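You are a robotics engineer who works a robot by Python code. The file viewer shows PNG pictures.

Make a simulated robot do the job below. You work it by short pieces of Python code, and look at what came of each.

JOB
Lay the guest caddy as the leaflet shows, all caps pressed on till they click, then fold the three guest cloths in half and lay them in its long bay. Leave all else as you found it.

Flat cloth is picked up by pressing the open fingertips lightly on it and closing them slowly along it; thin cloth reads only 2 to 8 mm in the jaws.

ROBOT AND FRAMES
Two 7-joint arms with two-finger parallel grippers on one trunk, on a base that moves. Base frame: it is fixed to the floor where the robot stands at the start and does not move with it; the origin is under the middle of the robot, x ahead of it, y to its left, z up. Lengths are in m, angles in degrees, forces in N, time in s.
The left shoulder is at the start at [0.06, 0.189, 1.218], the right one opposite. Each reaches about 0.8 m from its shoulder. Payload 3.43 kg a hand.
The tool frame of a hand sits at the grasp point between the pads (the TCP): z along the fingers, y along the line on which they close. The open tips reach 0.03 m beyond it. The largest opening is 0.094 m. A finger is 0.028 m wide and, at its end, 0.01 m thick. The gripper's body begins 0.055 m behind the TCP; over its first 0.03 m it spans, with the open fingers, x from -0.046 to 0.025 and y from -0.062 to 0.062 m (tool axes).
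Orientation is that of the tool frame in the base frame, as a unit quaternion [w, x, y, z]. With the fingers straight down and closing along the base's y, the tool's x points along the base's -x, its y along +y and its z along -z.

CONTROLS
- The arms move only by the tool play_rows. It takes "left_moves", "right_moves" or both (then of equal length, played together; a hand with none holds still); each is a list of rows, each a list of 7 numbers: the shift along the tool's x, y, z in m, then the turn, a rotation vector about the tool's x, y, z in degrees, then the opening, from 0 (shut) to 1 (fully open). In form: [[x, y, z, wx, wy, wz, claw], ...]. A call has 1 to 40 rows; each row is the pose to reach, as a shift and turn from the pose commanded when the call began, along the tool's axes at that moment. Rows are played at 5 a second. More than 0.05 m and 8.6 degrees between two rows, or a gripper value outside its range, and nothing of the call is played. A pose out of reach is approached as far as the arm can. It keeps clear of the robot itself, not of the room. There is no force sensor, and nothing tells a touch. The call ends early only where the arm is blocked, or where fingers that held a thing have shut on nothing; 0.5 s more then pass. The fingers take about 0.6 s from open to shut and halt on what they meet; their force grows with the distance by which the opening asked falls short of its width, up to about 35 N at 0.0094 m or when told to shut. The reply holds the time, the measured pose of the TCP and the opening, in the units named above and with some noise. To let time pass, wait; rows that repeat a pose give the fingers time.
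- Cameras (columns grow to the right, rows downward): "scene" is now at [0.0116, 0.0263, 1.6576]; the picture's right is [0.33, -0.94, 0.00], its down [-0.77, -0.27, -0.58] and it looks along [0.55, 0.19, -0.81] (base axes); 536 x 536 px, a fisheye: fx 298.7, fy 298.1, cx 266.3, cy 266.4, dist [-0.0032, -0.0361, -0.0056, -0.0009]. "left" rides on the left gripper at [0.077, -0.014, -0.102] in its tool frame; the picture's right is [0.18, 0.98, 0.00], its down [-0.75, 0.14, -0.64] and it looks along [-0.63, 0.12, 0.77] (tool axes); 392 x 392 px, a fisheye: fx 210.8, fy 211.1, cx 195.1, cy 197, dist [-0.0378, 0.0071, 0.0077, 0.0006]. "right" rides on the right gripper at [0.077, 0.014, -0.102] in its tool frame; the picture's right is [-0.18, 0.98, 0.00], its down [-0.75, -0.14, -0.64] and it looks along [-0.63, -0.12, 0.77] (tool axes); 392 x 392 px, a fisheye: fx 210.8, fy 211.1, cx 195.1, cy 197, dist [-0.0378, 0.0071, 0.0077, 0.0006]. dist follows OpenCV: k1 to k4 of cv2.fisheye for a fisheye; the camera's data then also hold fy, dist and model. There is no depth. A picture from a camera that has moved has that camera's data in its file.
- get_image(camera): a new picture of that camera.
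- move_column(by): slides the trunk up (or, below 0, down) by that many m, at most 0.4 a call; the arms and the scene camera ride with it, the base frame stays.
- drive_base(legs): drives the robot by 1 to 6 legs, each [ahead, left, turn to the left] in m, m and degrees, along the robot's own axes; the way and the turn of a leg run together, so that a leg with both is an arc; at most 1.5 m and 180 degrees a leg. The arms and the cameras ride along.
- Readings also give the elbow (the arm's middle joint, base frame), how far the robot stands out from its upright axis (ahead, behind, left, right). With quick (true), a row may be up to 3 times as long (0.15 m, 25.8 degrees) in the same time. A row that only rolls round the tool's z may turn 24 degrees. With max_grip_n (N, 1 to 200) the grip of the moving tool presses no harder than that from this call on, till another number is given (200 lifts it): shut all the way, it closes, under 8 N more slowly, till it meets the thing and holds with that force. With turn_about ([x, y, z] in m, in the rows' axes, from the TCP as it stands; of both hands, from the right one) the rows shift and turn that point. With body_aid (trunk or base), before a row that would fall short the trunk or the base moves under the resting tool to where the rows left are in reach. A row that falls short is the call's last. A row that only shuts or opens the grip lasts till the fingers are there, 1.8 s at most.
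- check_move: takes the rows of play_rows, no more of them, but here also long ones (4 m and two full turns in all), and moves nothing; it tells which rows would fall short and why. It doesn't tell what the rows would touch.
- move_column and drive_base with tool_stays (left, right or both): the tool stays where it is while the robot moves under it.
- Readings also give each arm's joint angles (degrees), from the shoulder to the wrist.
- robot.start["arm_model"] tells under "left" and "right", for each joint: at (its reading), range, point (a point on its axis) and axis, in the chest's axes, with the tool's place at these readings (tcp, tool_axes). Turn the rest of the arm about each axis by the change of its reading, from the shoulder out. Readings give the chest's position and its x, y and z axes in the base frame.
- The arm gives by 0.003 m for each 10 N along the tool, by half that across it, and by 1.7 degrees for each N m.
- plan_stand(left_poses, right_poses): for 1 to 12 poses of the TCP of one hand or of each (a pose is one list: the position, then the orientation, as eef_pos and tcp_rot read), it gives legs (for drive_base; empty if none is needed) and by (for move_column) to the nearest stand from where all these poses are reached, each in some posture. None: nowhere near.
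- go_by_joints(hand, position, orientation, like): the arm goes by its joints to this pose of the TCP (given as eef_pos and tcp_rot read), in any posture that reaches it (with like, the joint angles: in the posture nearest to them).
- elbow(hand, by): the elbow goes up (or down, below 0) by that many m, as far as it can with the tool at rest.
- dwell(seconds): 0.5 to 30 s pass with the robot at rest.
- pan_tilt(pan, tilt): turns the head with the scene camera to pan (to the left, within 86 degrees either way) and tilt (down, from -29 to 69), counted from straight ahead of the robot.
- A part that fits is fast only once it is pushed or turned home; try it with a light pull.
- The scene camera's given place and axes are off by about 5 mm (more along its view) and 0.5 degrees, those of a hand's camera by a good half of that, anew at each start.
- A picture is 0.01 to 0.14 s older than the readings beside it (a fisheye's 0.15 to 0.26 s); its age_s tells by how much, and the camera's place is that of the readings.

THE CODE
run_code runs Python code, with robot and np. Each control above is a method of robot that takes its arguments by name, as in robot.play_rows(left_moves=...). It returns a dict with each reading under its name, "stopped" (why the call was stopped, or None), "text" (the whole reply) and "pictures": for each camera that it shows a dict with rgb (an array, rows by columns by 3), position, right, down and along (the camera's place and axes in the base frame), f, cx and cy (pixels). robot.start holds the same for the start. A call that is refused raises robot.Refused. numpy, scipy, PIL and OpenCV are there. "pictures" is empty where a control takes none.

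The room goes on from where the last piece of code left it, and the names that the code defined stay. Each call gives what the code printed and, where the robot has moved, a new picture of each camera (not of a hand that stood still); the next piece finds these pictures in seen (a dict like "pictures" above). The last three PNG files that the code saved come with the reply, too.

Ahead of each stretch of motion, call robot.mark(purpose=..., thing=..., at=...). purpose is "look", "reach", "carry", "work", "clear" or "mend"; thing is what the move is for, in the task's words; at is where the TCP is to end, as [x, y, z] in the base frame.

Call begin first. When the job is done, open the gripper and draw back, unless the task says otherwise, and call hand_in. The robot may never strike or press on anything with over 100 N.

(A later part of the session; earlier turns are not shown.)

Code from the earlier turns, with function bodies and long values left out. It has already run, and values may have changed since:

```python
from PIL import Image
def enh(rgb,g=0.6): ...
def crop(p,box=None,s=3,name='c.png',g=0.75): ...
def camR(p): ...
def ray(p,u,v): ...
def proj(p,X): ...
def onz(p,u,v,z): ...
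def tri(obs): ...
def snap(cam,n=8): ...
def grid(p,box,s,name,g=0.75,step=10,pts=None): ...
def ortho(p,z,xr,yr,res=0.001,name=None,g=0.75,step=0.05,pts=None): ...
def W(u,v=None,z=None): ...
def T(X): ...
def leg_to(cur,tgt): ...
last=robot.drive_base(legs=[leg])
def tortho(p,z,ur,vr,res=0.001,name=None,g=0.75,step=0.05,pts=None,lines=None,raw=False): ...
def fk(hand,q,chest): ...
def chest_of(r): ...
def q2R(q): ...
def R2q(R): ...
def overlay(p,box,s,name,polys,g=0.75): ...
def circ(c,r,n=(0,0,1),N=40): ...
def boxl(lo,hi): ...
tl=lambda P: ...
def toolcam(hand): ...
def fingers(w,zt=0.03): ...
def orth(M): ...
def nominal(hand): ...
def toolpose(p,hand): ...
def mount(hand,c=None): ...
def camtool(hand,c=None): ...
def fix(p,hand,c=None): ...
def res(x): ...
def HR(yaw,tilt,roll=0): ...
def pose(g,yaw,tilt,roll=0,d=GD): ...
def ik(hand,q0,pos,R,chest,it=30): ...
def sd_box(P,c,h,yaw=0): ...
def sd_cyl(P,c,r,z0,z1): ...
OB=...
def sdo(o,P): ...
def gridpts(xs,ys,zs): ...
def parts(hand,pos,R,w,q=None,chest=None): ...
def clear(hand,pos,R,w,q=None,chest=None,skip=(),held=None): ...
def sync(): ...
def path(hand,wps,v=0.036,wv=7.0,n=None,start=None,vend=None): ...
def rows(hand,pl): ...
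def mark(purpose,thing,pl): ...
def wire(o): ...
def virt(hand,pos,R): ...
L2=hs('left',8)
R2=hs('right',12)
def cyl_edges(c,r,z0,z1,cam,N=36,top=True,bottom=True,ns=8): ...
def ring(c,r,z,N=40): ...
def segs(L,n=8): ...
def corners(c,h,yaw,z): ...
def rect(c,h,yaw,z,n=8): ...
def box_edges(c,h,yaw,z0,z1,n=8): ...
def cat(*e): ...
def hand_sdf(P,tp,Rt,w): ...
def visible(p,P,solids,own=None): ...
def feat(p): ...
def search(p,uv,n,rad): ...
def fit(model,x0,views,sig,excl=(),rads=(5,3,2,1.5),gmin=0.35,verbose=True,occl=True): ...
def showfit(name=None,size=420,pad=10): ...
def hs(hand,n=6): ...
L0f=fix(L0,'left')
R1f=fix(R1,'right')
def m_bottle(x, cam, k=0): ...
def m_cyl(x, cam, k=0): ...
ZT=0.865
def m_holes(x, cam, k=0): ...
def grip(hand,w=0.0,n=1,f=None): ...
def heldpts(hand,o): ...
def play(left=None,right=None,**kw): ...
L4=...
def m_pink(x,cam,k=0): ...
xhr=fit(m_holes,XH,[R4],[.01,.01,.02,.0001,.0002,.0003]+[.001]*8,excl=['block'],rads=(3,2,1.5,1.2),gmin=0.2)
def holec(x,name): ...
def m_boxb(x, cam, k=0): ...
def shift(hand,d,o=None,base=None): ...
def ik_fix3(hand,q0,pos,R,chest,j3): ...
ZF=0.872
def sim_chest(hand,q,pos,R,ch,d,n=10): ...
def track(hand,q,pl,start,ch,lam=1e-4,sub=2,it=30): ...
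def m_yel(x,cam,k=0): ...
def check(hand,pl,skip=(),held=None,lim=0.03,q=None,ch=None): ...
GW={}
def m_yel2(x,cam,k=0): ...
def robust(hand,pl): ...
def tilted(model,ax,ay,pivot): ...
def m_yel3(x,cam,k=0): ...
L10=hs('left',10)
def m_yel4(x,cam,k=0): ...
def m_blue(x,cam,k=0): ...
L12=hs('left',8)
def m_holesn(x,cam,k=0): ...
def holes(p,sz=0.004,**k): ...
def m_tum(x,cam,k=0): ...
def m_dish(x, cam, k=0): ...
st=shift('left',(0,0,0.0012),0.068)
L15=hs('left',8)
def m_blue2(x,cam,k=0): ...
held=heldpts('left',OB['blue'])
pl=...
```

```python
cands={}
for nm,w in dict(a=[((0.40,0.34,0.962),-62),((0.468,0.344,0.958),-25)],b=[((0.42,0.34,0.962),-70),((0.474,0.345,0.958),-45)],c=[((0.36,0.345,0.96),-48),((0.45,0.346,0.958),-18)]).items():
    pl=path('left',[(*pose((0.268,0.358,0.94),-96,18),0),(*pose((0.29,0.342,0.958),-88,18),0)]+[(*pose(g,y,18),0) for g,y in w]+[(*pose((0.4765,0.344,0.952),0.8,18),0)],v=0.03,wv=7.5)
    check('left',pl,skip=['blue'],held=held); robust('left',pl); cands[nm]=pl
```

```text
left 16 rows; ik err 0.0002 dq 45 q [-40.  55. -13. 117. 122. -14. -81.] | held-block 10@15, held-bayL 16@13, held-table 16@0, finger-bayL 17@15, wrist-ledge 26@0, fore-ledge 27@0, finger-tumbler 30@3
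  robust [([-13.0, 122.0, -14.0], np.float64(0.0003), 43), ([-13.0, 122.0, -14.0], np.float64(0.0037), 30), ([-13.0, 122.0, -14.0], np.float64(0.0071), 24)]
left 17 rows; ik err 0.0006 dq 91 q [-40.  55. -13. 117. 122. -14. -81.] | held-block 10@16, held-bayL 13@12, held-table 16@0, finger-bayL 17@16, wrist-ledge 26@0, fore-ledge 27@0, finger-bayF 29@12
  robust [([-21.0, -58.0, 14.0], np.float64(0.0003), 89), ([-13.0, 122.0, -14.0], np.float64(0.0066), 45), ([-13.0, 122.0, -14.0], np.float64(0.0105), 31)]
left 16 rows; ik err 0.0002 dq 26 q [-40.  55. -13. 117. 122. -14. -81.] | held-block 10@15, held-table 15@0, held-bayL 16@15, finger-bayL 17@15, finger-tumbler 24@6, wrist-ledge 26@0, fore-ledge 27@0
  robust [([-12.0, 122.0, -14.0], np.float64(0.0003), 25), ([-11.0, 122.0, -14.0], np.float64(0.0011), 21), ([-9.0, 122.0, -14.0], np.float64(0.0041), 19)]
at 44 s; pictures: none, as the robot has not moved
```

```python
pl=path('left',[(*pose((0.268,0.358,0.94),-96,18),0),(*pose((0.285,0.342,0.958),-83,18),0),(*pose((0.37,0.338,0.962),-38,18),0),(*pose((0.455,0.343,0.958),-3,18),0),(*pose((0.4765,0.3445,0.95),0.8,18),0)],v=0.028,wv=7.5)
check('left',pl,skip=['blue'],held=held)
mark('carry','blue bottle',pl); play(pl)
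L16=hs('left',10); R16=hs('right',14); R16['hands'].append(L16['hands'][0])
OB['blue'].update(c=[0.4765,0.3445],yaw=90,z=[0.9,0.976])
xh=holes(L16); a=showfit(size=600); print(holec(xh,'blue'))
def m_blue3(x,cam,k=0):
    return tilted(lambda y,c,k:m_boxb(np.array([y[0],y[1],y[2],0.012,0.023,y[3],y[3]+0.0635,0.0083,y[3]+0.0765]),c),x[4],x[5],[x[0],x[1],x[3]])(x,cam)
xb=fit(m_blue3,[0.4765,0.3445,0.9,0.9,0,0],[L16],[.01,.01,.1,.004,.01,.03],excl=['blue'],gmin=0.25); b=showfit(size=600)
Image.fromarray(np.concatenate([a,b],1)).save('a.png')
xbr=fit(m_blue3,[0.4775,0.346,0.9,0.9,0,0],[R16],[.0003,.01,.01,.004,.03,.001],excl=['blue'],gmin=0.2,rads=(3,2,1.5)); print(holec(xhr,'blue'))
overlay(R16,(170,130,280,240),7,'b.png',[(W(np.r_[corners(holec(xhr,'blue'),[0.0259,0.0148],0,0.892)][[0,1,2,3,0]]),(255,0,0))]+[(w,(0,255,0)) for w in wire(dict(c=xbr[:2],h=[0.023,0.012],yaw=0,z=[xbr[3],xbr[3]+0.063]))]);
```

```text
left 16 rows; ik err 0.0002 dq 19 q [-40.  53.  -9. 115. 121. -14. -81.] | held-block 8@15, finger-bayL 15@15, held-table 15@0, held-bayL 16@15, wrist-ledge 26@0, fore-ledge 28@0
left t 48.8 G [0.4772 0.3444 0.9502] err mm [ 0.7 -0.1  0.2] deg [-0.1 -0.  -0.1] w 0.047 q [-40.4, 52.6, -9.2, 115.3, 121.7, -14.2, -81.4]
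[0.4061 0.3883 0.0022 0.8912] n 54 med px 0.15 sd [0.3 0.3 1.  0.4]
[0.4763 0.3433]
[ 0.4777  0.3418  0.8607  0.899  -0.0332 -0.005 ] n 60 med px 0.36 sd [0.2 0.5 9.2 0.3 7.8 3.1]
[ 0.4775  0.3471  0.8984  0.9008  0.0237 -0.    ] n 18 med px 0.12 sd [0.3 0.4 8.3 0.5 7.6 1. ]
[0.4775 0.3456]
at 49 s; pictures: scene, left, a.png, b.png
```

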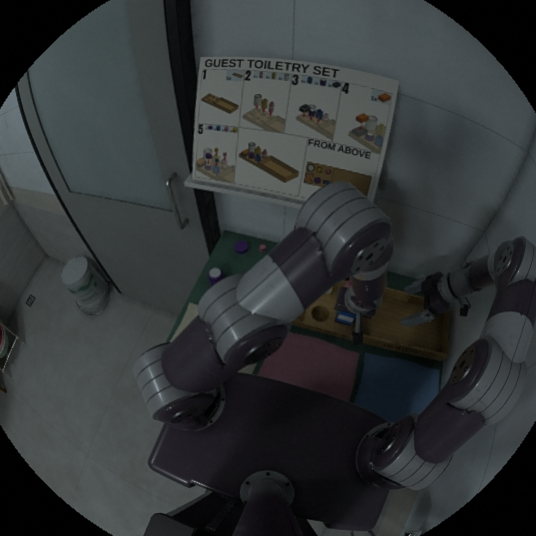

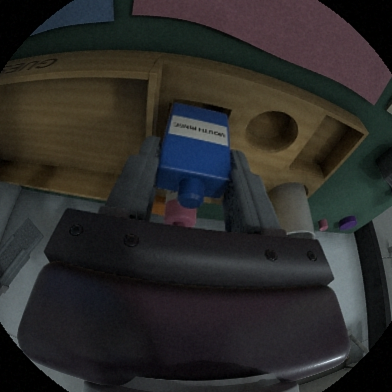

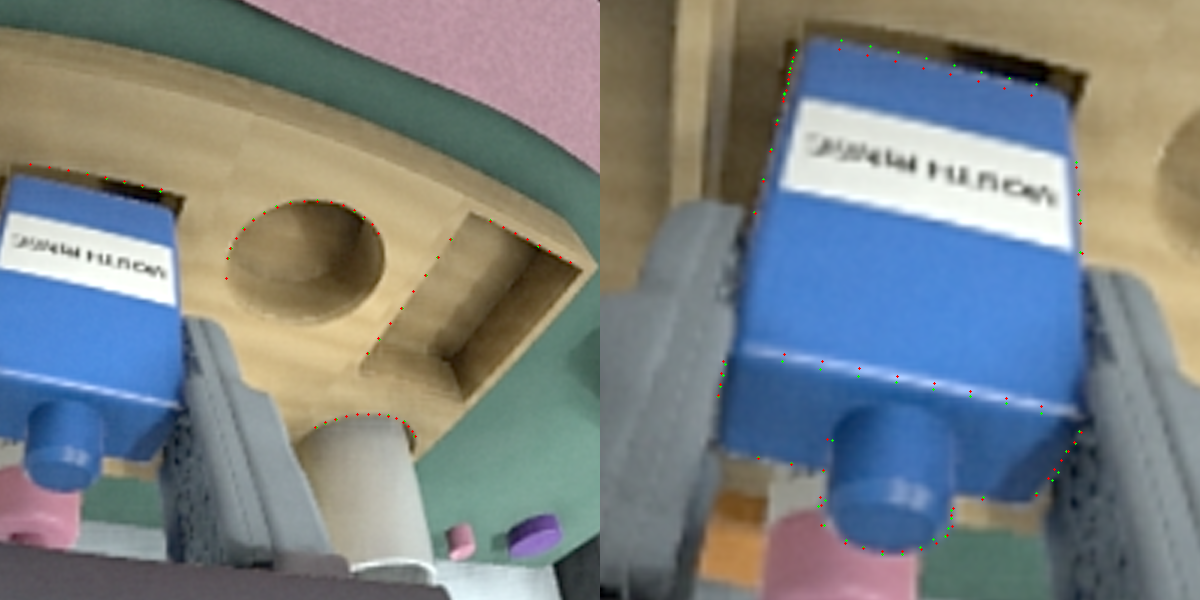

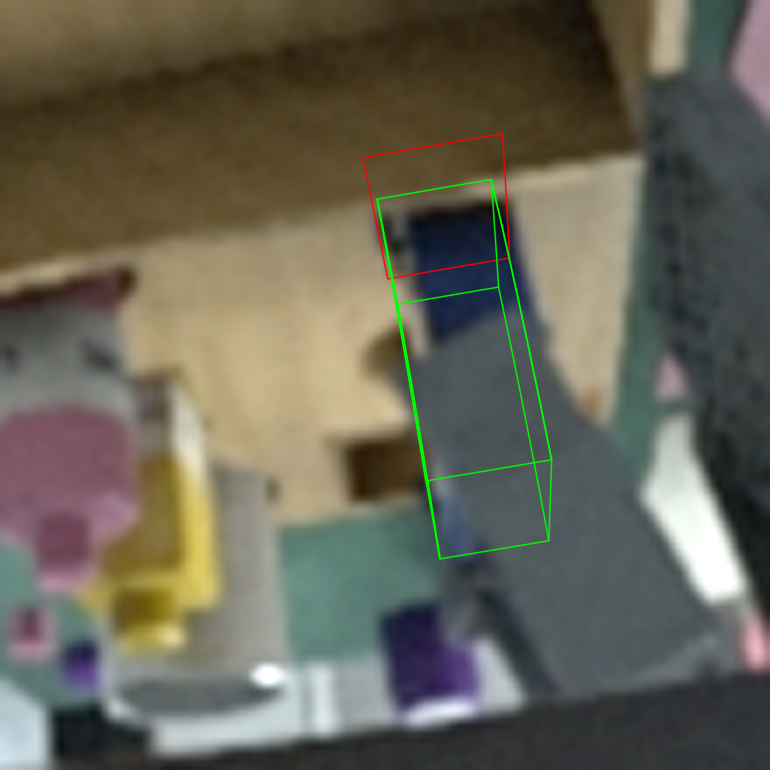

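```python
xb=fit(m_blue3,[0.478,0.3395,0.89,0.901,0,0],[L16],[.01,.01,.05,.002,.01,.01],excl=['blue'],gmin=0.25,rads=(2.5,2,1.5)); b=showfit('a.png',size=700)
xbr=fit(m_blue3,[0.479,0.3415,0.89,0.901,0,0],[R16],[.0003,.01,.01,.002,.03,.001],excl=['blue'],gmin=0.2,rads=(1.5,1.5,1.2)); showfit('b.png',size=500);
```

```text
[ 0.4774  0.3392  0.8638  0.9006 -0.0268 -0.0057] n 66 med px 0.31 sd [0.2 0.3 6.1 0.3 4.3 3.1]
[ 0.479   0.3418  0.8889  0.9021 -0.0137 -0.    ] n 13 med px 0.20 sd [ 0.3  0.4  7.5  0.6 11.7  1. ]
at 49 s; pictures: a.png, b.png
```

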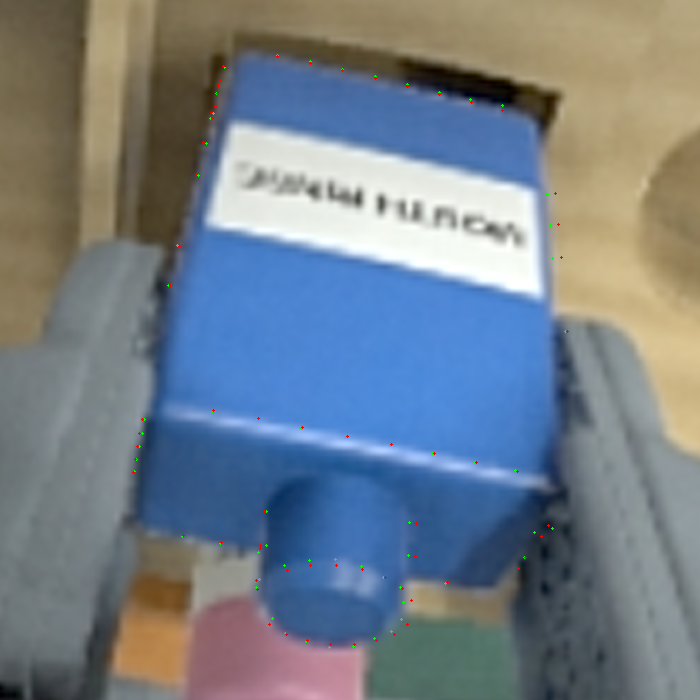

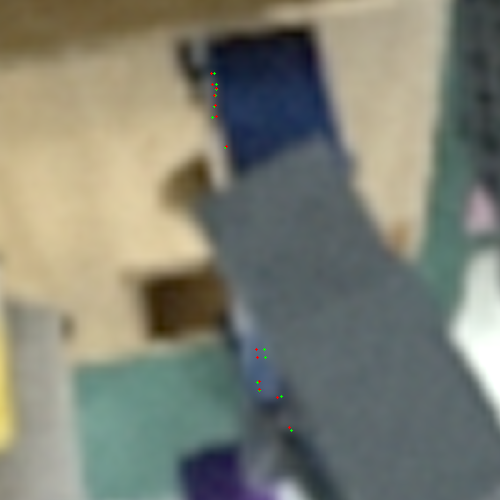

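```python
pl=path('left',[(*pose((0.4752,0.3475,0.946),3.1,19.2),0),(*pose((0.4752,0.3475,0.9215),3.1,19.2),0)],v=0.009)
mark('carry','blue bottle',pl); play(pl)
L17=hs('left',6); R17=hs('right',10)
crop(L17,(110,60,290,230),5,'a.png'); crop(R17,(130,130,280,240),6,'b.png')
```

```text
left t 50.0 G [0.4756 0.3471 0.9246] err mm [ 0.3 -0.5  3.1] deg [ 0.2 -0.3  0.2] w 0.047 q [-40.7, 55.4, -5.8, 112.5, 105.4, -13.9, -62.1]
at 50 s; pictures: scene, left, a.png, b.png
```

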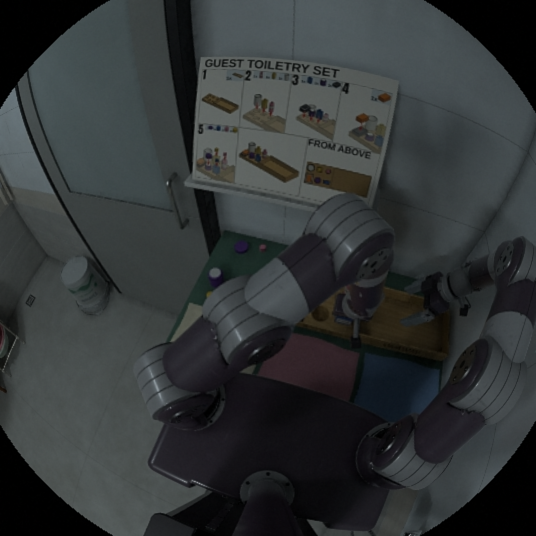

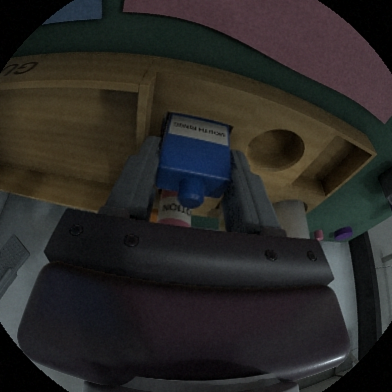

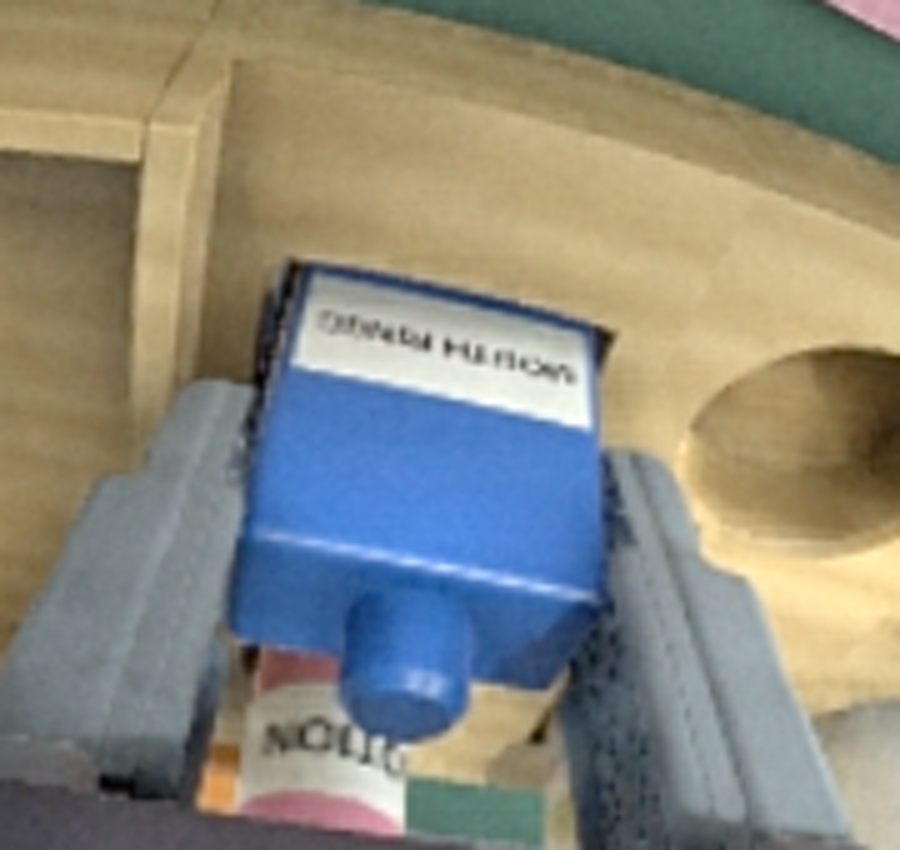

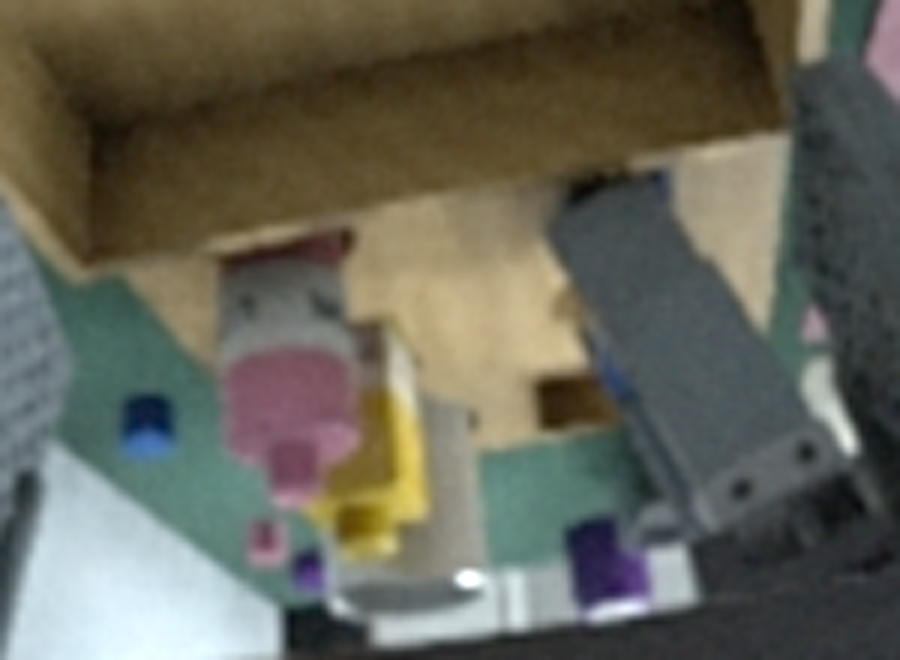

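```python
OB['blue'].update(c=[0.4765,0.3435],yaw=90,z=[ZF,ZF+0.0765]); GW['left']=0
def m_bay(x,cam,k=0): # outer u0,u1,v0,v1, top, thickness
    u0,u1,v0,v1,zt,t=x; c=np.array([(u0+u1)/2,(v0+v1)/2]); h=np.array([(u1-u0)/2,(v1-v0)/2])
    return (*cat(rect(c,h,0.15,zt,16),rect(c,h-t,0.15,zt,16)),[])
xbay=fit(m_bay,[0.517,0.82,0.299,0.482,0.917,0.006],[L4,L16,L17,L10,R1f,R2],[.005,.005,.005,.005,.005,.002],excl=['bayL','bayR','bayF','bayB'],rads=(3,2,1.5,1.2),gmin=0.2)
a=showfit(size=450); Image.fromarray(np.concatenate([a[:,:1350],a[:,1350:]],0)).save('a.png')
st=shift('left',(0,0,0.003),0.054)
for ym,tm,y1,t1 in((-10,19,-45,12),(-15,16,-45,14),(0,20,-30,14),(-20,20,-50,12)):
    pl=path('left',[(*pose((0.473,0.335,0.975),2,19),0.054),(*pose((0.36,0.33,0.985),ym,tm),0.06),(*pose((0.12,0.35,0.965),y1+5,t1),0.068),(*pose((0.068,0.366,0.935),y1,t1),0.068),(*pose((0.072,0.37,0.9015),y1,t1),0.066)],start=st)
    check('left',pl); robust('left',pl)
```

```text
[0.5162 0.8267 0.2992 0.4797 0.9153 0.0052] n 191 med px 0.23 sd [0.1 0.6 0.1 0.3 0.2 0.2]
left 16 rows; ik err 0.0001 dq 30 q [ 28.  24.  64.  61.  24.  30. -92.] | finger-blue 2@0, finger-jar 9@14, finger-bayL 13@0, finger-ycap 18@15, finger-table 22@15, finger-dish 22@15
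  robust [([58.0, 25.0, 28.0], np.float64(0.0002), 29), ([50.0, 27.0, 26.0], np.float64(0.0005), 25), ([46.0, 29.0, 25.0], np.float64(0.0049), 24)]
left 16 rows; ik err 0.0002 dq 23 q [  29.   38.   35.   85.   38.   22. -108.] | finger-blue 2@0, finger-jar 9@14, finger-bayL 13@0, finger-ycap 18@15, finger-table 21@15, finger-dish 22@15
  robust [([32.0, 39.0, 22.0], np.float64(0.0003), 23), ([25.0, 41.0, 21.0], np.float64(0.001), 18), ([19.0, 43.0, 20.0], np.float64(0.0038), 16)]
left 16 rows; ik err 0.0002 dq 26 q [ 28.  18.  75.  55.  26.  27. -80.] | finger-blue 2@0, finger-jar 8@14, finger-bayL 13@0, finger-dish 21@15, finger-table 21@15, finger-ycap 29@15
  robust [([71.0, 28.0, 26.0], np.float64(0.0002), 25), ([65.0, 30.0, 24.0], np.float64(0.0003), 24), ([62.0, 31.0, 23.0], np.float64(0.0034), 23)]
left 16 rows; ik err 0.0002 dq 35 q [ 28.  23.  69.  54.  22.  33. -95.] | finger-blue 2@0, finger-jar 9@14, finger-bayL 13@0, finger-ycap 14@15, finger-table 22@15, finger-dish 23@15
  robust [([65.0, 23.0, 32.0], np.float64(0.0002), 35), ([56.0, 25.0, 29.0], np.float64(0.0008), 32), ([50.0, 26.0, 27.0], np.float64(0.0054), 31)]
at 50 s; pictures: a.png
```

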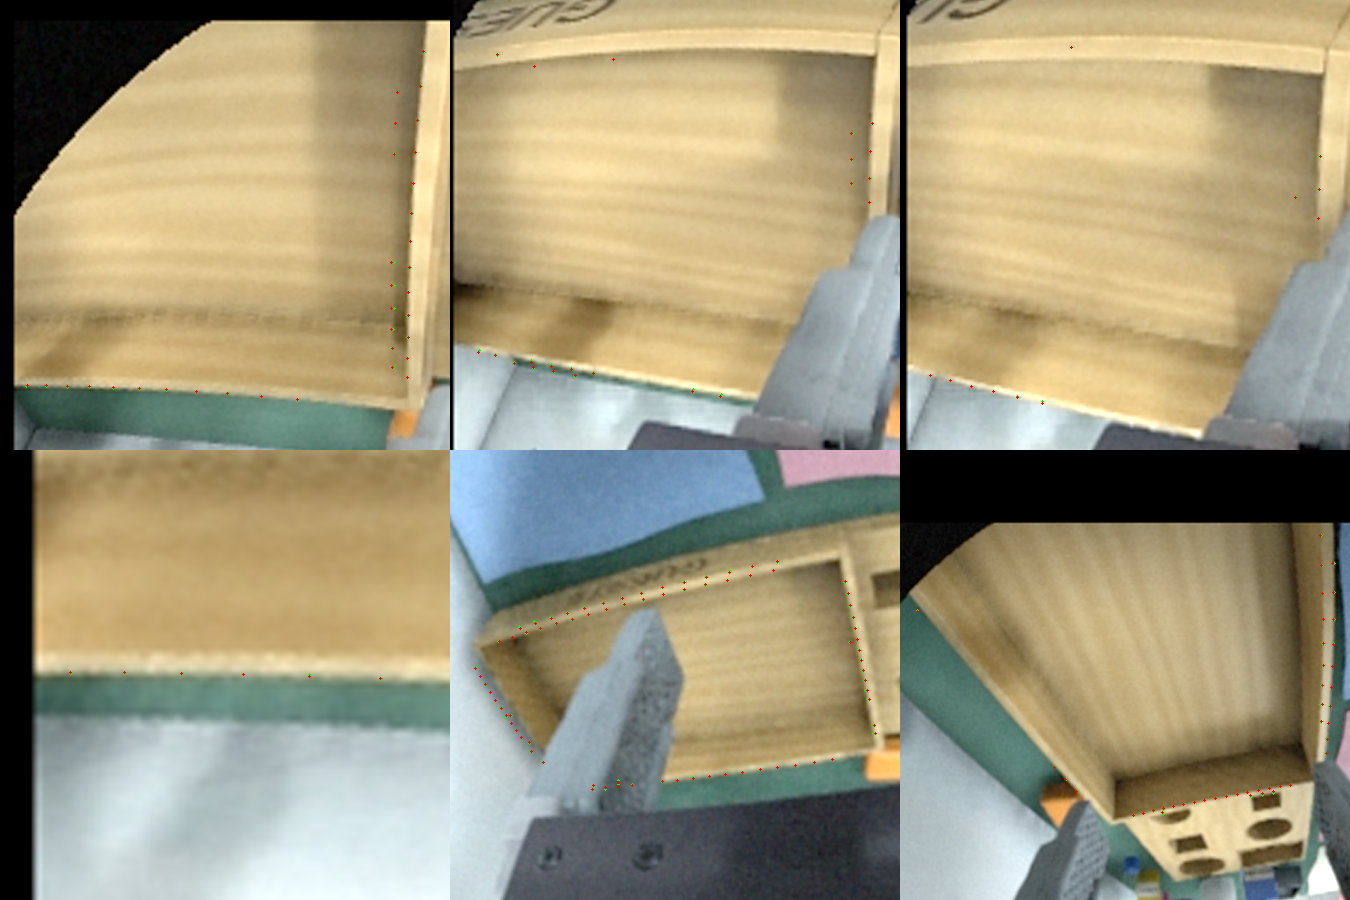

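```python
OB['bayL'].update(c=[0.514,0.39],h=[0.003,0.091],z=[ZT,0.917]); OB['bayF'].update(c=[0.667,0.302],h=[0.156,0.003],z=[ZT,0.917]); OB['bayB'].update(c=[0.667,0.478],h=[0.156,0.003],z=[ZT,0.917]); OB['bayR'].update(c=[0.82,0.39],z=[ZT,0.917])
st=shift('left',(0,0,0.003),0.051)
mark('clear','blue bottle',st[0]); play([st])
y1,t1=-45,13
pl=path('left',[(*pose((0.4748,0.345,0.945),3,19.2),0.051),(*pose((0.47,0.335,0.978),1,19),0.056),(*pose((0.36,0.33,0.985),-14,17),0.06),(*pose((0.12,0.35,0.965),y1+5,t1),0.068),(*pose((0.068,0.366,0.935),y1,t1),0.068),(*pose((0.0715,0.37,0.9015),y1,t1),0.066)],v=0.033)
check('left',pl); robust('left',pl)
mark('reach','purple jar',pl); play(pl)
L18=hs('left',8)
def m_jar(x,cam,k=0):
    P,D=cyl_edges(x[:2],0.0232,x[2],x[2]+0.038,cam,top=False)
    return (*cat((P,D),ring(x[:2],0.017,x[2]+0.0483)),[])
xj=fit(m_jar,[0.072,0.37,ZT],[L18],[.01,.01,.004],excl=['jar']); showfit('a.png',600);
```

```text
left t 50.8 G [0.4755 0.3476 0.925 ] err mm [0.4 0.1 0.5] deg [-0.1  0.3  0.2] w 0.0509 q [-40.8, 55.6, -6.5, 112.5, 108.6, -14.6, -65.3]
left 17 rows; ik err 0.0002 dq 25 q [  29.   32.   46.   76.   31.   25. -101.] | finger-blue 1@0, finger-jar 9@15, finger-bayL 9@0, finger-ycap 18@16, finger-table 22@16, finger-dish 22@16
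  robust [([42.0, 33.0, 24.0], np.float64(0.0003), 25), ([35.0, 35.0, 22.0], np.float64(0.0007), 21), ([30.0, 37.0, 21.0], np.float64(0.0044), 18)]
left t 55.3 G [0.0722 0.3695 0.9031] err mm [ 0.8 -0.6  1.6] deg [ 0.   0.2 -0. ] w 0.067 q [28.4, 33.0, 42.4, 80.3, 32.4, 23.3, -101.8]
[0.0711 0.3683 0.8657] n 73 med px 0.17 sd [0.2 0.2 0.3]
at 55 s; pictures: scene, left, a.png
```

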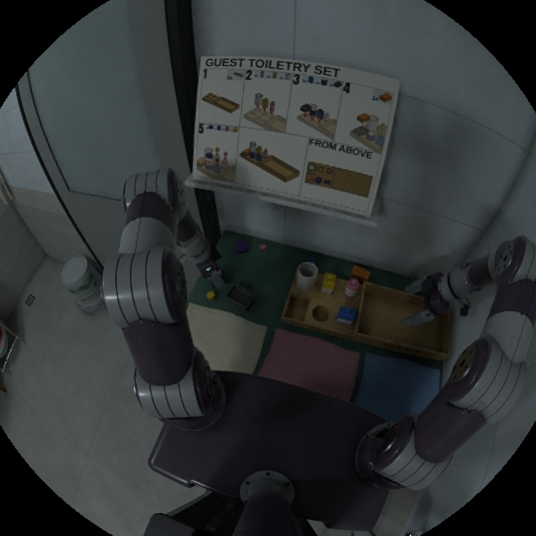

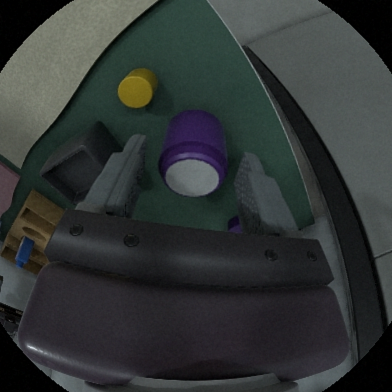

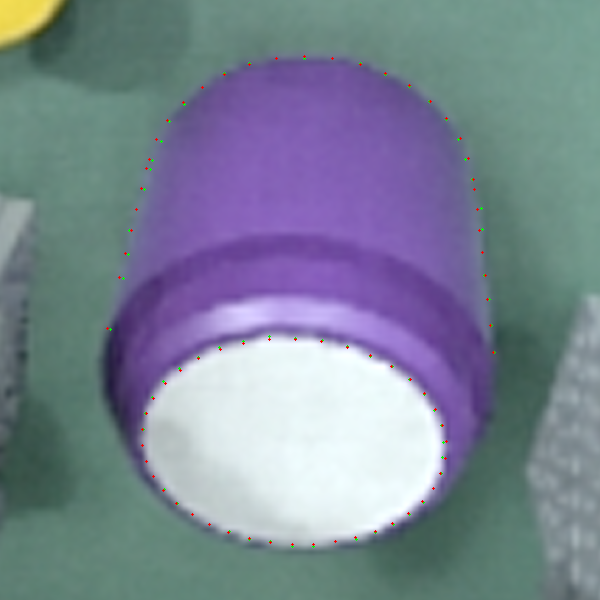

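```python
grip('left',0,1,f=20); GW['left']=last['left_gripper_width']
assert 0.04<GW['left']<0.052
OB['jar'].update(c=[0.0715,0.369]); held=heldpts('left',OB['jar'])
y2=-65
pl=path('left',[(*pose((0.08,0.364,0.935),y1,t1),0),(*pose((0.15,0.35,0.953),-50,t1),0),(*pose((0.35,0.343,0.95),-62,t1),0),(*pose((0.4085,0.3455,0.938),y2,t1),0)],v=0.034)
check('left',pl,skip=['jar'],held=held); robust('left',pl)
mark('carry','purple jar',pl); play(pl)
L19=hs('left',10); R19=hs('right',14); R19['hands'].append(L19['hands'][0])
OB['jar'].update(c=[0.4075,0.3445],z=[0.901,0.95])
xh=holes(L19); a=showfit(size=600); print(holec(xh,'jar'))
xj=fit(m_jar,[0.4075,0.3445,0.9015],[L19],[.01,.01,.004],excl=['jar']); b=showfit(size=600)
Image.fromarray(np.concatenate([a,b],1)).save('a.png')
overlay(R19,(170,130,280,240),7,'b.png',[(W(circ([*holec(xhr,'jar'),0.892],0.0261)),(255,0,0))]+[(w,(0,255,0)) for w in wire(dict(c=holec(xhr,'jar'),r=0.0232,z=[0.902,0.94]))]);
```

```text
left t 56.7 G [0.0716 0.3696 0.9032] err mm [ 0.1 -0.3  1.7] deg [-0.2  0.2 -0. ] w 0.0457 q [28.4, 33.3, 42.0, 80.2, 31.8, 23.6, -101.3]
left 13 rows; ik err 0.0000 dq 5 q [-22.  28.  36.  93.  34.  15. -74.] | held-block 10@12, held-dish 18@2, finger-blue 19@12, held-table 20@0, held-ycap 22@0, held-blue 22@12, finger-tumbler 24@9, finger-ycap 30@0
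  robust [([36.0, 34.0, 15.0], np.float64(0.0002), 5), ([36.0, 34.0, 15.0], np.float64(0.0003), 5), ([36.0, 34.0, 15.0], np.float64(0.0003), 5)]
left t 60.3 G [0.4088 0.3458 0.9387] err mm [0.3 0.2 0.7] deg [0.2 0.1 0.3] w 0.0455 q [-22.1, 27.8, 36.9, 92.4, 33.6, 15.2, -73.3]
[0.4052 0.3912 0.003  0.8908] n 50 med px 0.13 sd [0.1 0.2 1.  0.3]
[0.4054 0.3459]
[0.4065 0.3444 0.9014] n 68 med px 0.18 sd [0.2 0.1 0.2]
at 60 s; pictures: scene, left, a.png, b.png
```

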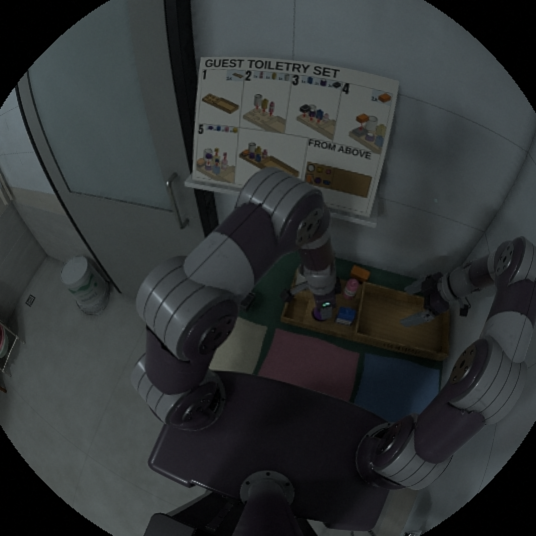

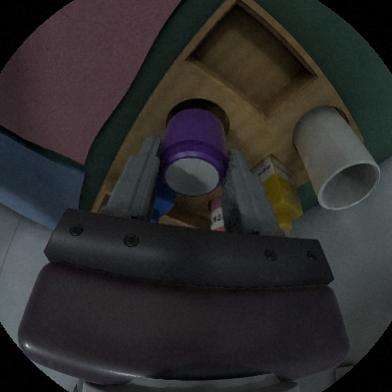

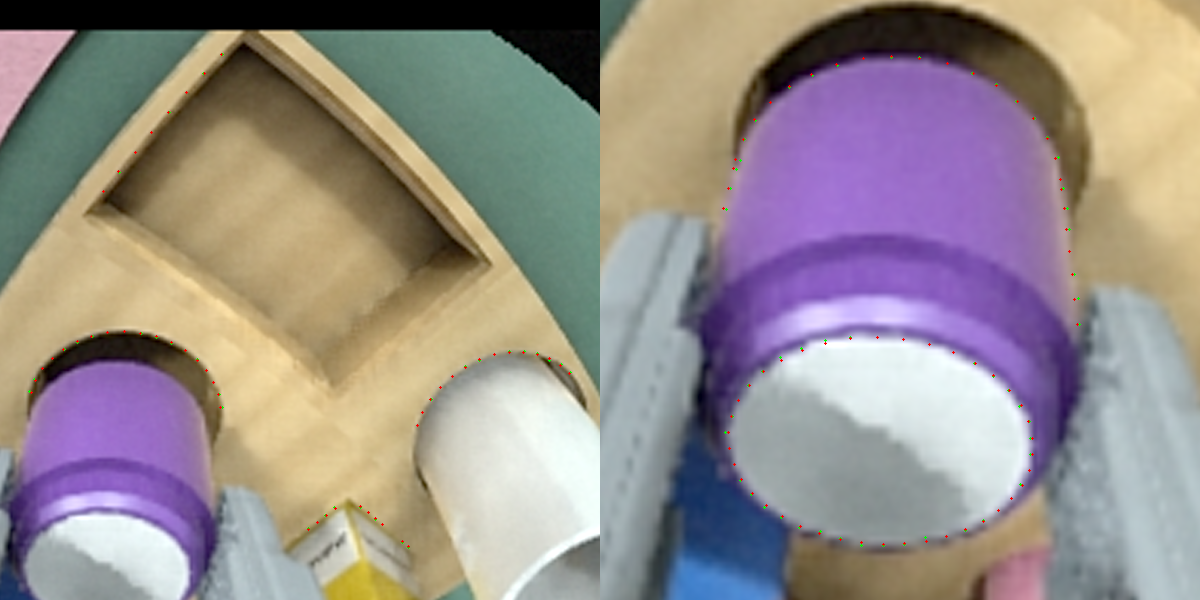

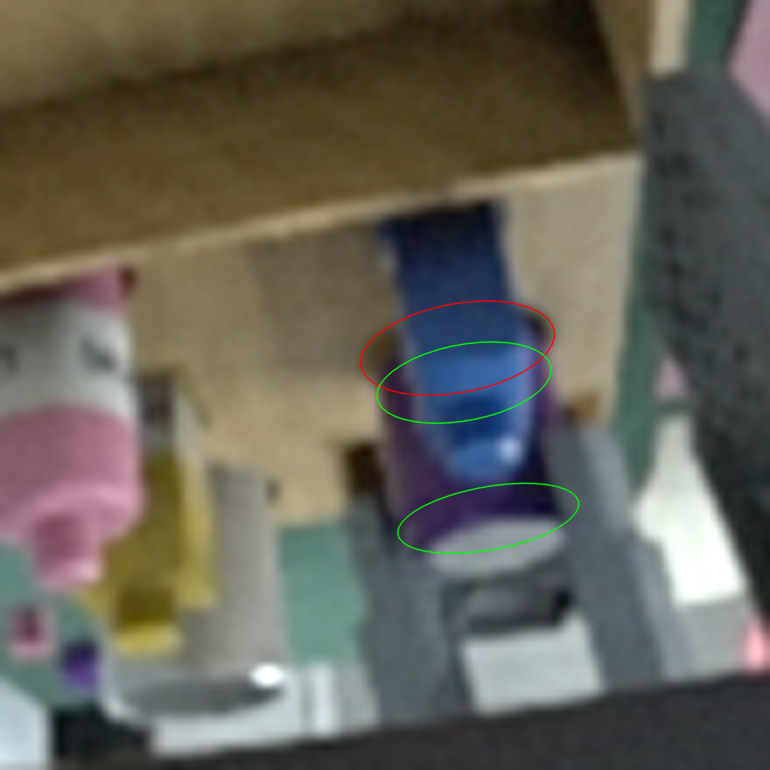

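```python
pl=path('left',[shift('left',(-0.001,0.0012,-0.006)),shift('left',(-0.001,0.0012,-0.0277))],v=0.011)
mark('carry','purple jar',pl); play(pl)
L20=hs('left',6); crop(L20,(110,50,290,230),4,'a.png')
OB['jar'].update(c=[0.4065,0.3452],z=[ZF,ZF+0.049])
_vis=visible
def m_dish(x,cam,k=0):
    return (*box_edges(x[:2],x[3:5],x[2]*100,x[5],x[6]),[dict(c=x[:2],h=x[3:5],yaw=x[2]*100,z=[x[5],x[6]])])
xd=fit(m_dish,[0.171,0.328,-0.116,0.0378,0.027,ZT,0.898],[L2,L12,L15,L18],[.01,.01,.1,.003,.003,.001,.01],excl=['dish'],gmin=0.25,rads=(3,2,1.5)); a=showfit(size=520)
Image.fromarray(np.concatenate([a[:,:1040],a[:,1040:]],0)).save('b.png')
```

```text
left t 61.4 G [0.4075 0.3467 0.9112] err mm [0.1 0.  0.9] deg [0.  0.2 0.1] w 0.0455 q [-21.8, 30.6, 40.8, 87.7, 37.8, 13.7, -77.9]
[ 0.1721  0.3277 -0.1089  0.0375  0.0266  0.8636  0.8993] n 76 med px 0.33 sd [0.3 0.1 1.9 0.3 0.1 0.8 0.3]
at 61 s; pictures: scene, left, a.png, b.png
```

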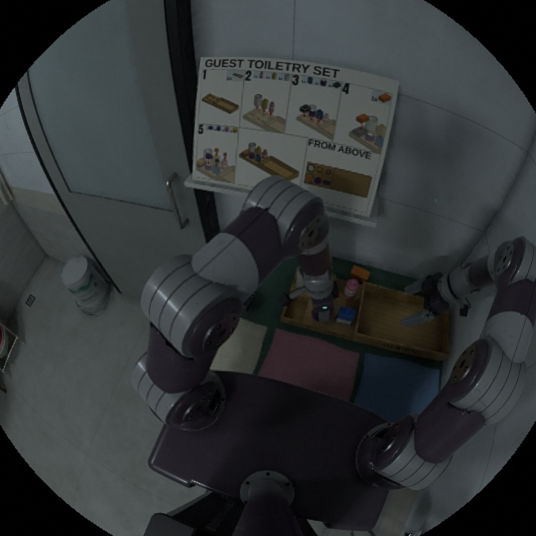

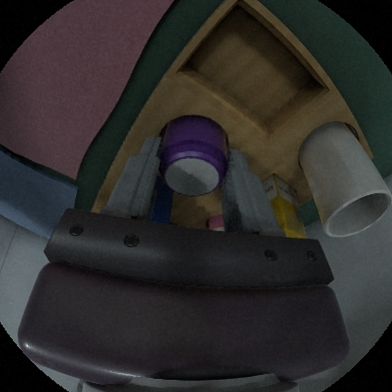

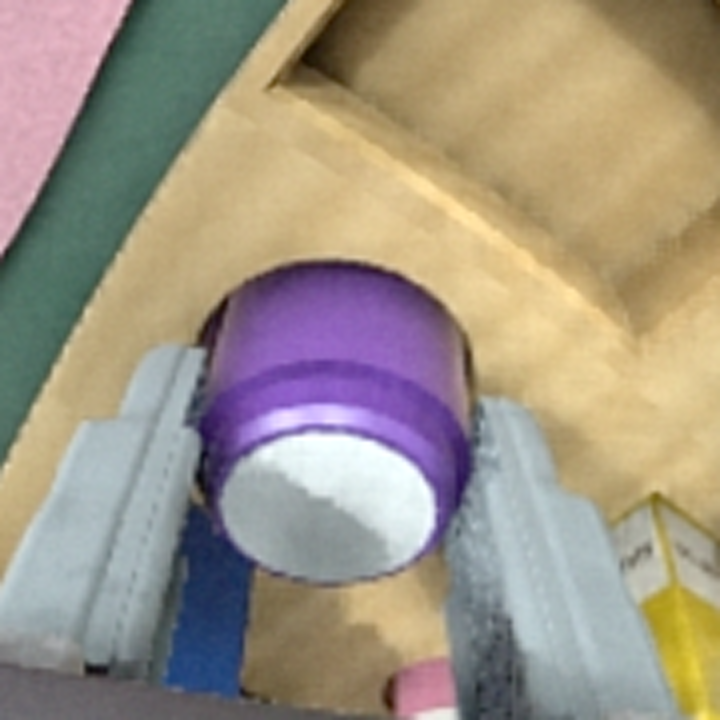

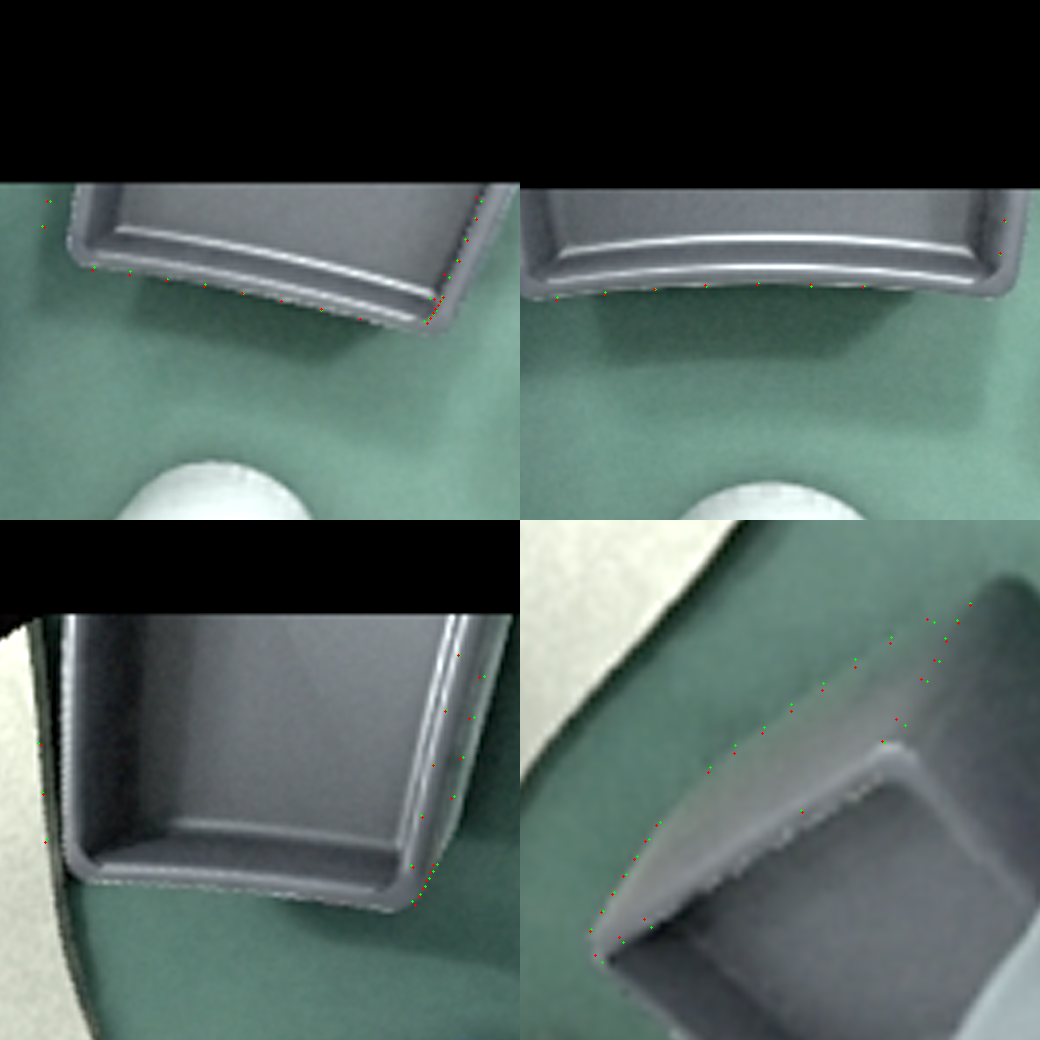

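```python
GW['left']=0; OB['dish'].update(c=[0.169,0.329],h=[0.0378,0.027],yaw=-11,z=[ZT,0.899])
def parts(hand,pos,R,w,q=None,chest=None):
    s=1 if hand=='left' else -1; out={}
    F=np.concatenate([gridpts([-.014,0,.014],[w/2,w/2+.011],[.03,.021,.012]),gridpts([-.014,0,.014],[w/2,w/2+.0155],np.linspace(-.055,.012,8))])
    out['finger']=(np.concatenate([F,F*[1,-1,1]])@R.T+pos,0)
    out['body']=(gridpts(np.linspace(-.046,.025,7),np.linspace(-.062,.062,11),[-.055,-.07,-.085,-.1])@R.T+pos,0)
    out['cam']=(np.array([[.077,-.0144*s,-.102],[.082,-.015*s,-.11],[.06,-.011*s,-.12]])@R.T+pos,0.02)
    out['wrist']=(gridpts([0],[0],np.linspace(-.11,-.205,8))@R.T+pos,0.042)
    if q is not None:
        pts,axs,tcp,Rt=fk(hand,q,chest)
        out['fore']=(np.linspace(pts[5],pts[4],12),0.038); out['elbow']=(np.linspace(pts[4],pts[3],5),0.058)
    return out
ct=camtool('left')
for uv in((91,151),(114,133),(102,150),(127,133)):
    d=ray(ct,*uv); print(uv,ct['position']+d*(0.014-ct['position'][0])/d[0])
st=shift('left',(0,0,0),0.056)
pl=path('left',[(*pose((0.40,0.343,0.945),-65,13),0.056),(*pose((0.33,0.335,0.957),-76,11),0.064),(*pose((0.18,0.328,0.945),-99,8),0.076),(*pose((0.166,0.3295,0.928),-101,8),0.076)],start=st,v=0.034)
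check('left',pl); robust('left',pl)
mark('clear','purple jar',st[0]); play([st])
mark('reach','soap dish',pl); play(pl)
L21=hs('left',8)
xd=fit(m_dish,[0.169,0.329,-0.11,0.0378,0.027,ZT,0.898],[L21],[.01,.01,.1,.0003,.0003,.003,.01],excl=['dish'],gmin=0.25,rads=(4,3,2,1.5)); showfit('a.png',800,pad=25);
```

```text
(91, 151) [ 0.014  -0.0629  0.0008]
(114, 133) [ 0.014  -0.0574  0.0284]
(102, 150) [ 0.014  -0.0565  0.0032]
(127, 133) [ 0.014  -0.0484  0.0305]
left 10 rows; ik err 0.0000 dq 8 q [  14.   24.   45.   89.   17.   27. -129.] | finger-jar 5@0, finger-dish 19@9, finger-blue 22@0, finger-block 24@0, finger-tumbler 27@3, finger-yellow 28@0
  robust [([45.0, 17.0, 26.0], np.float64(0.0003), 8), ([45.0, 17.0, 26.0], np.float64(0.0002), 8), ([44.0, 17.0, 26.0], np.float64(0.0003), 8)]
left t 61.9 G [0.4074 0.3475 0.9102] err mm [-0.   0.8 -0.1] deg [-0.1  0.3  0.1] w 0.0556 q [-21.8, 30.9, 40.7, 87.6, 37.6, 13.8, -77.8]
left t 64.5 G [0.1658 0.3294 0.9296] err mm [-0.1 -0.1  1.6] deg [-0.1  0.1 -0.1] w 0.0745 q [14.2, 25.3, 42.4, 90.6, 16.8, 25.9, -129.4]
[ 0.1735  0.3299 -0.1178  0.037   0.0273  0.8552  0.8895] n 55 med px 0.41 sd [0.7 0.1 3.4 0.2 0.2 1.8 1. ]
at 64 s; pictures: scene, left, a.png
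```

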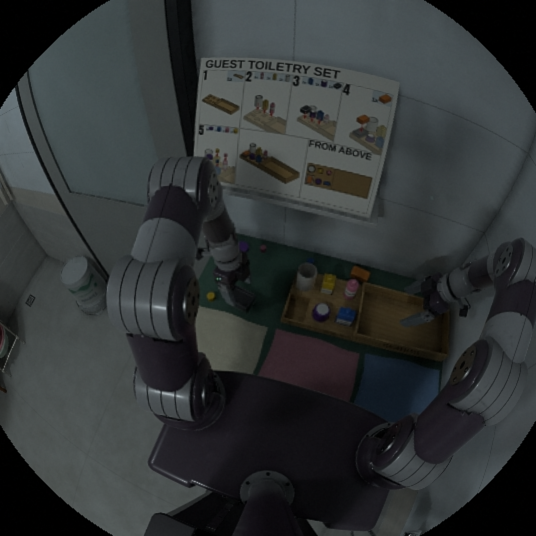

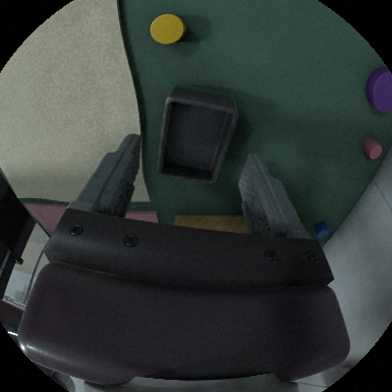

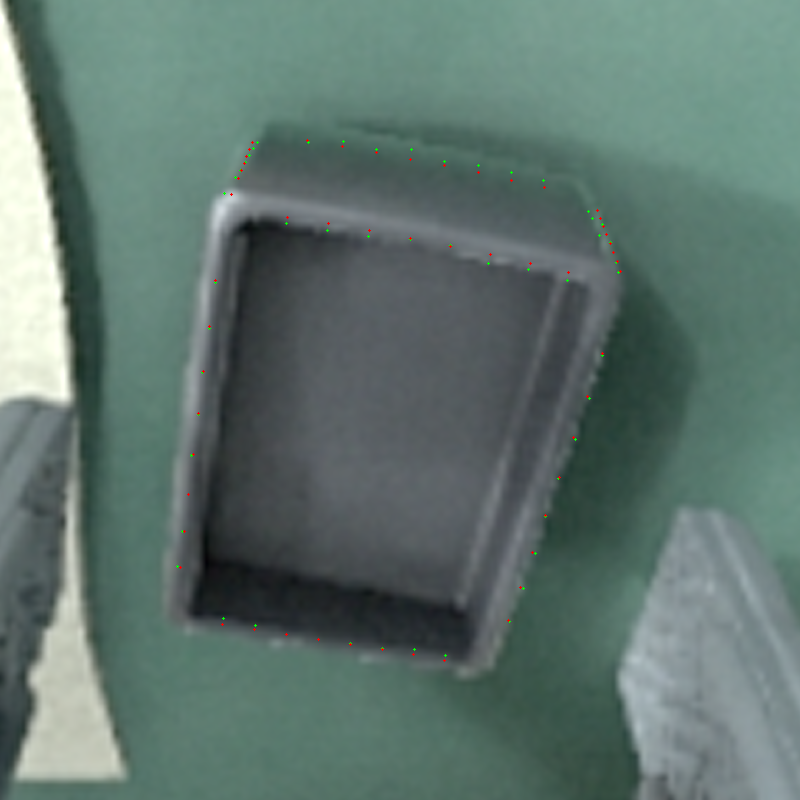

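```python
def m_dish2(x,cam,k=0): # u v yaw hu hv z0 z1 t
    c=x[:2];h=x[3:5];yaw=x[2]*100
    return (*cat(box_edges(c,h,yaw,x[5],x[6],10),rect(c,h-x[7],yaw,x[6],10)),[dict(c=c,h=h,yaw=yaw,z=[x[5],x[6]])])
uv=np.array([(166.5,97),(238.5,111),(214,182.5),(157.5,174)])
for z in(0.89,0.895,0.9):
    P=T(onz(L21,uv[:,0],uv[:,1],z)); print(z,P.mean(0),np.linalg.norm(P-np.roll(P,1,0),axis=1))
xd=fit(m_dish2,[0.168,0.329,-0.115,0.0378,0.027,ZT,0.895,0.003],[L21,L15,L12,L0f],[.01,.01,.1,.001,.001,.001,.01,.001],excl=['dish'],gmin=0.2,rads=(2,1.5,1.2)); a=showfit(size=560)
Image.fromarray(np.concatenate([a[:,:1120],a[:,1120:]],0)).save('a.png')
overlay(L21,(145,75,255,195),8,'b.png',[(w,(255,0,0)) for w in wire(dict(c=xd[:2],h=xd[3:5],yaw=xd[2]*100,z=xd[5:7]))]);
```

```text
0.89 [0.1729 0.329  0.89  ] [0.0779 0.0547 0.0774 0.0549]
0.895 [0.1696 0.3292 0.895 ] [0.0752 0.0528 0.0748 0.0531]
0.9 [0.1663 0.3294 0.9   ] [0.0726 0.051  0.0721 0.0512]
[ 0.1685  0.3291 -0.1002  0.0373  0.0265  0.8643  0.8962  0.0024] n 226 med px 0.39 sd [0.1 0.1 1.5 0.1 0.1 0.5 0.2 0.1]
at 64 s; pictures: a.png, b.png
```

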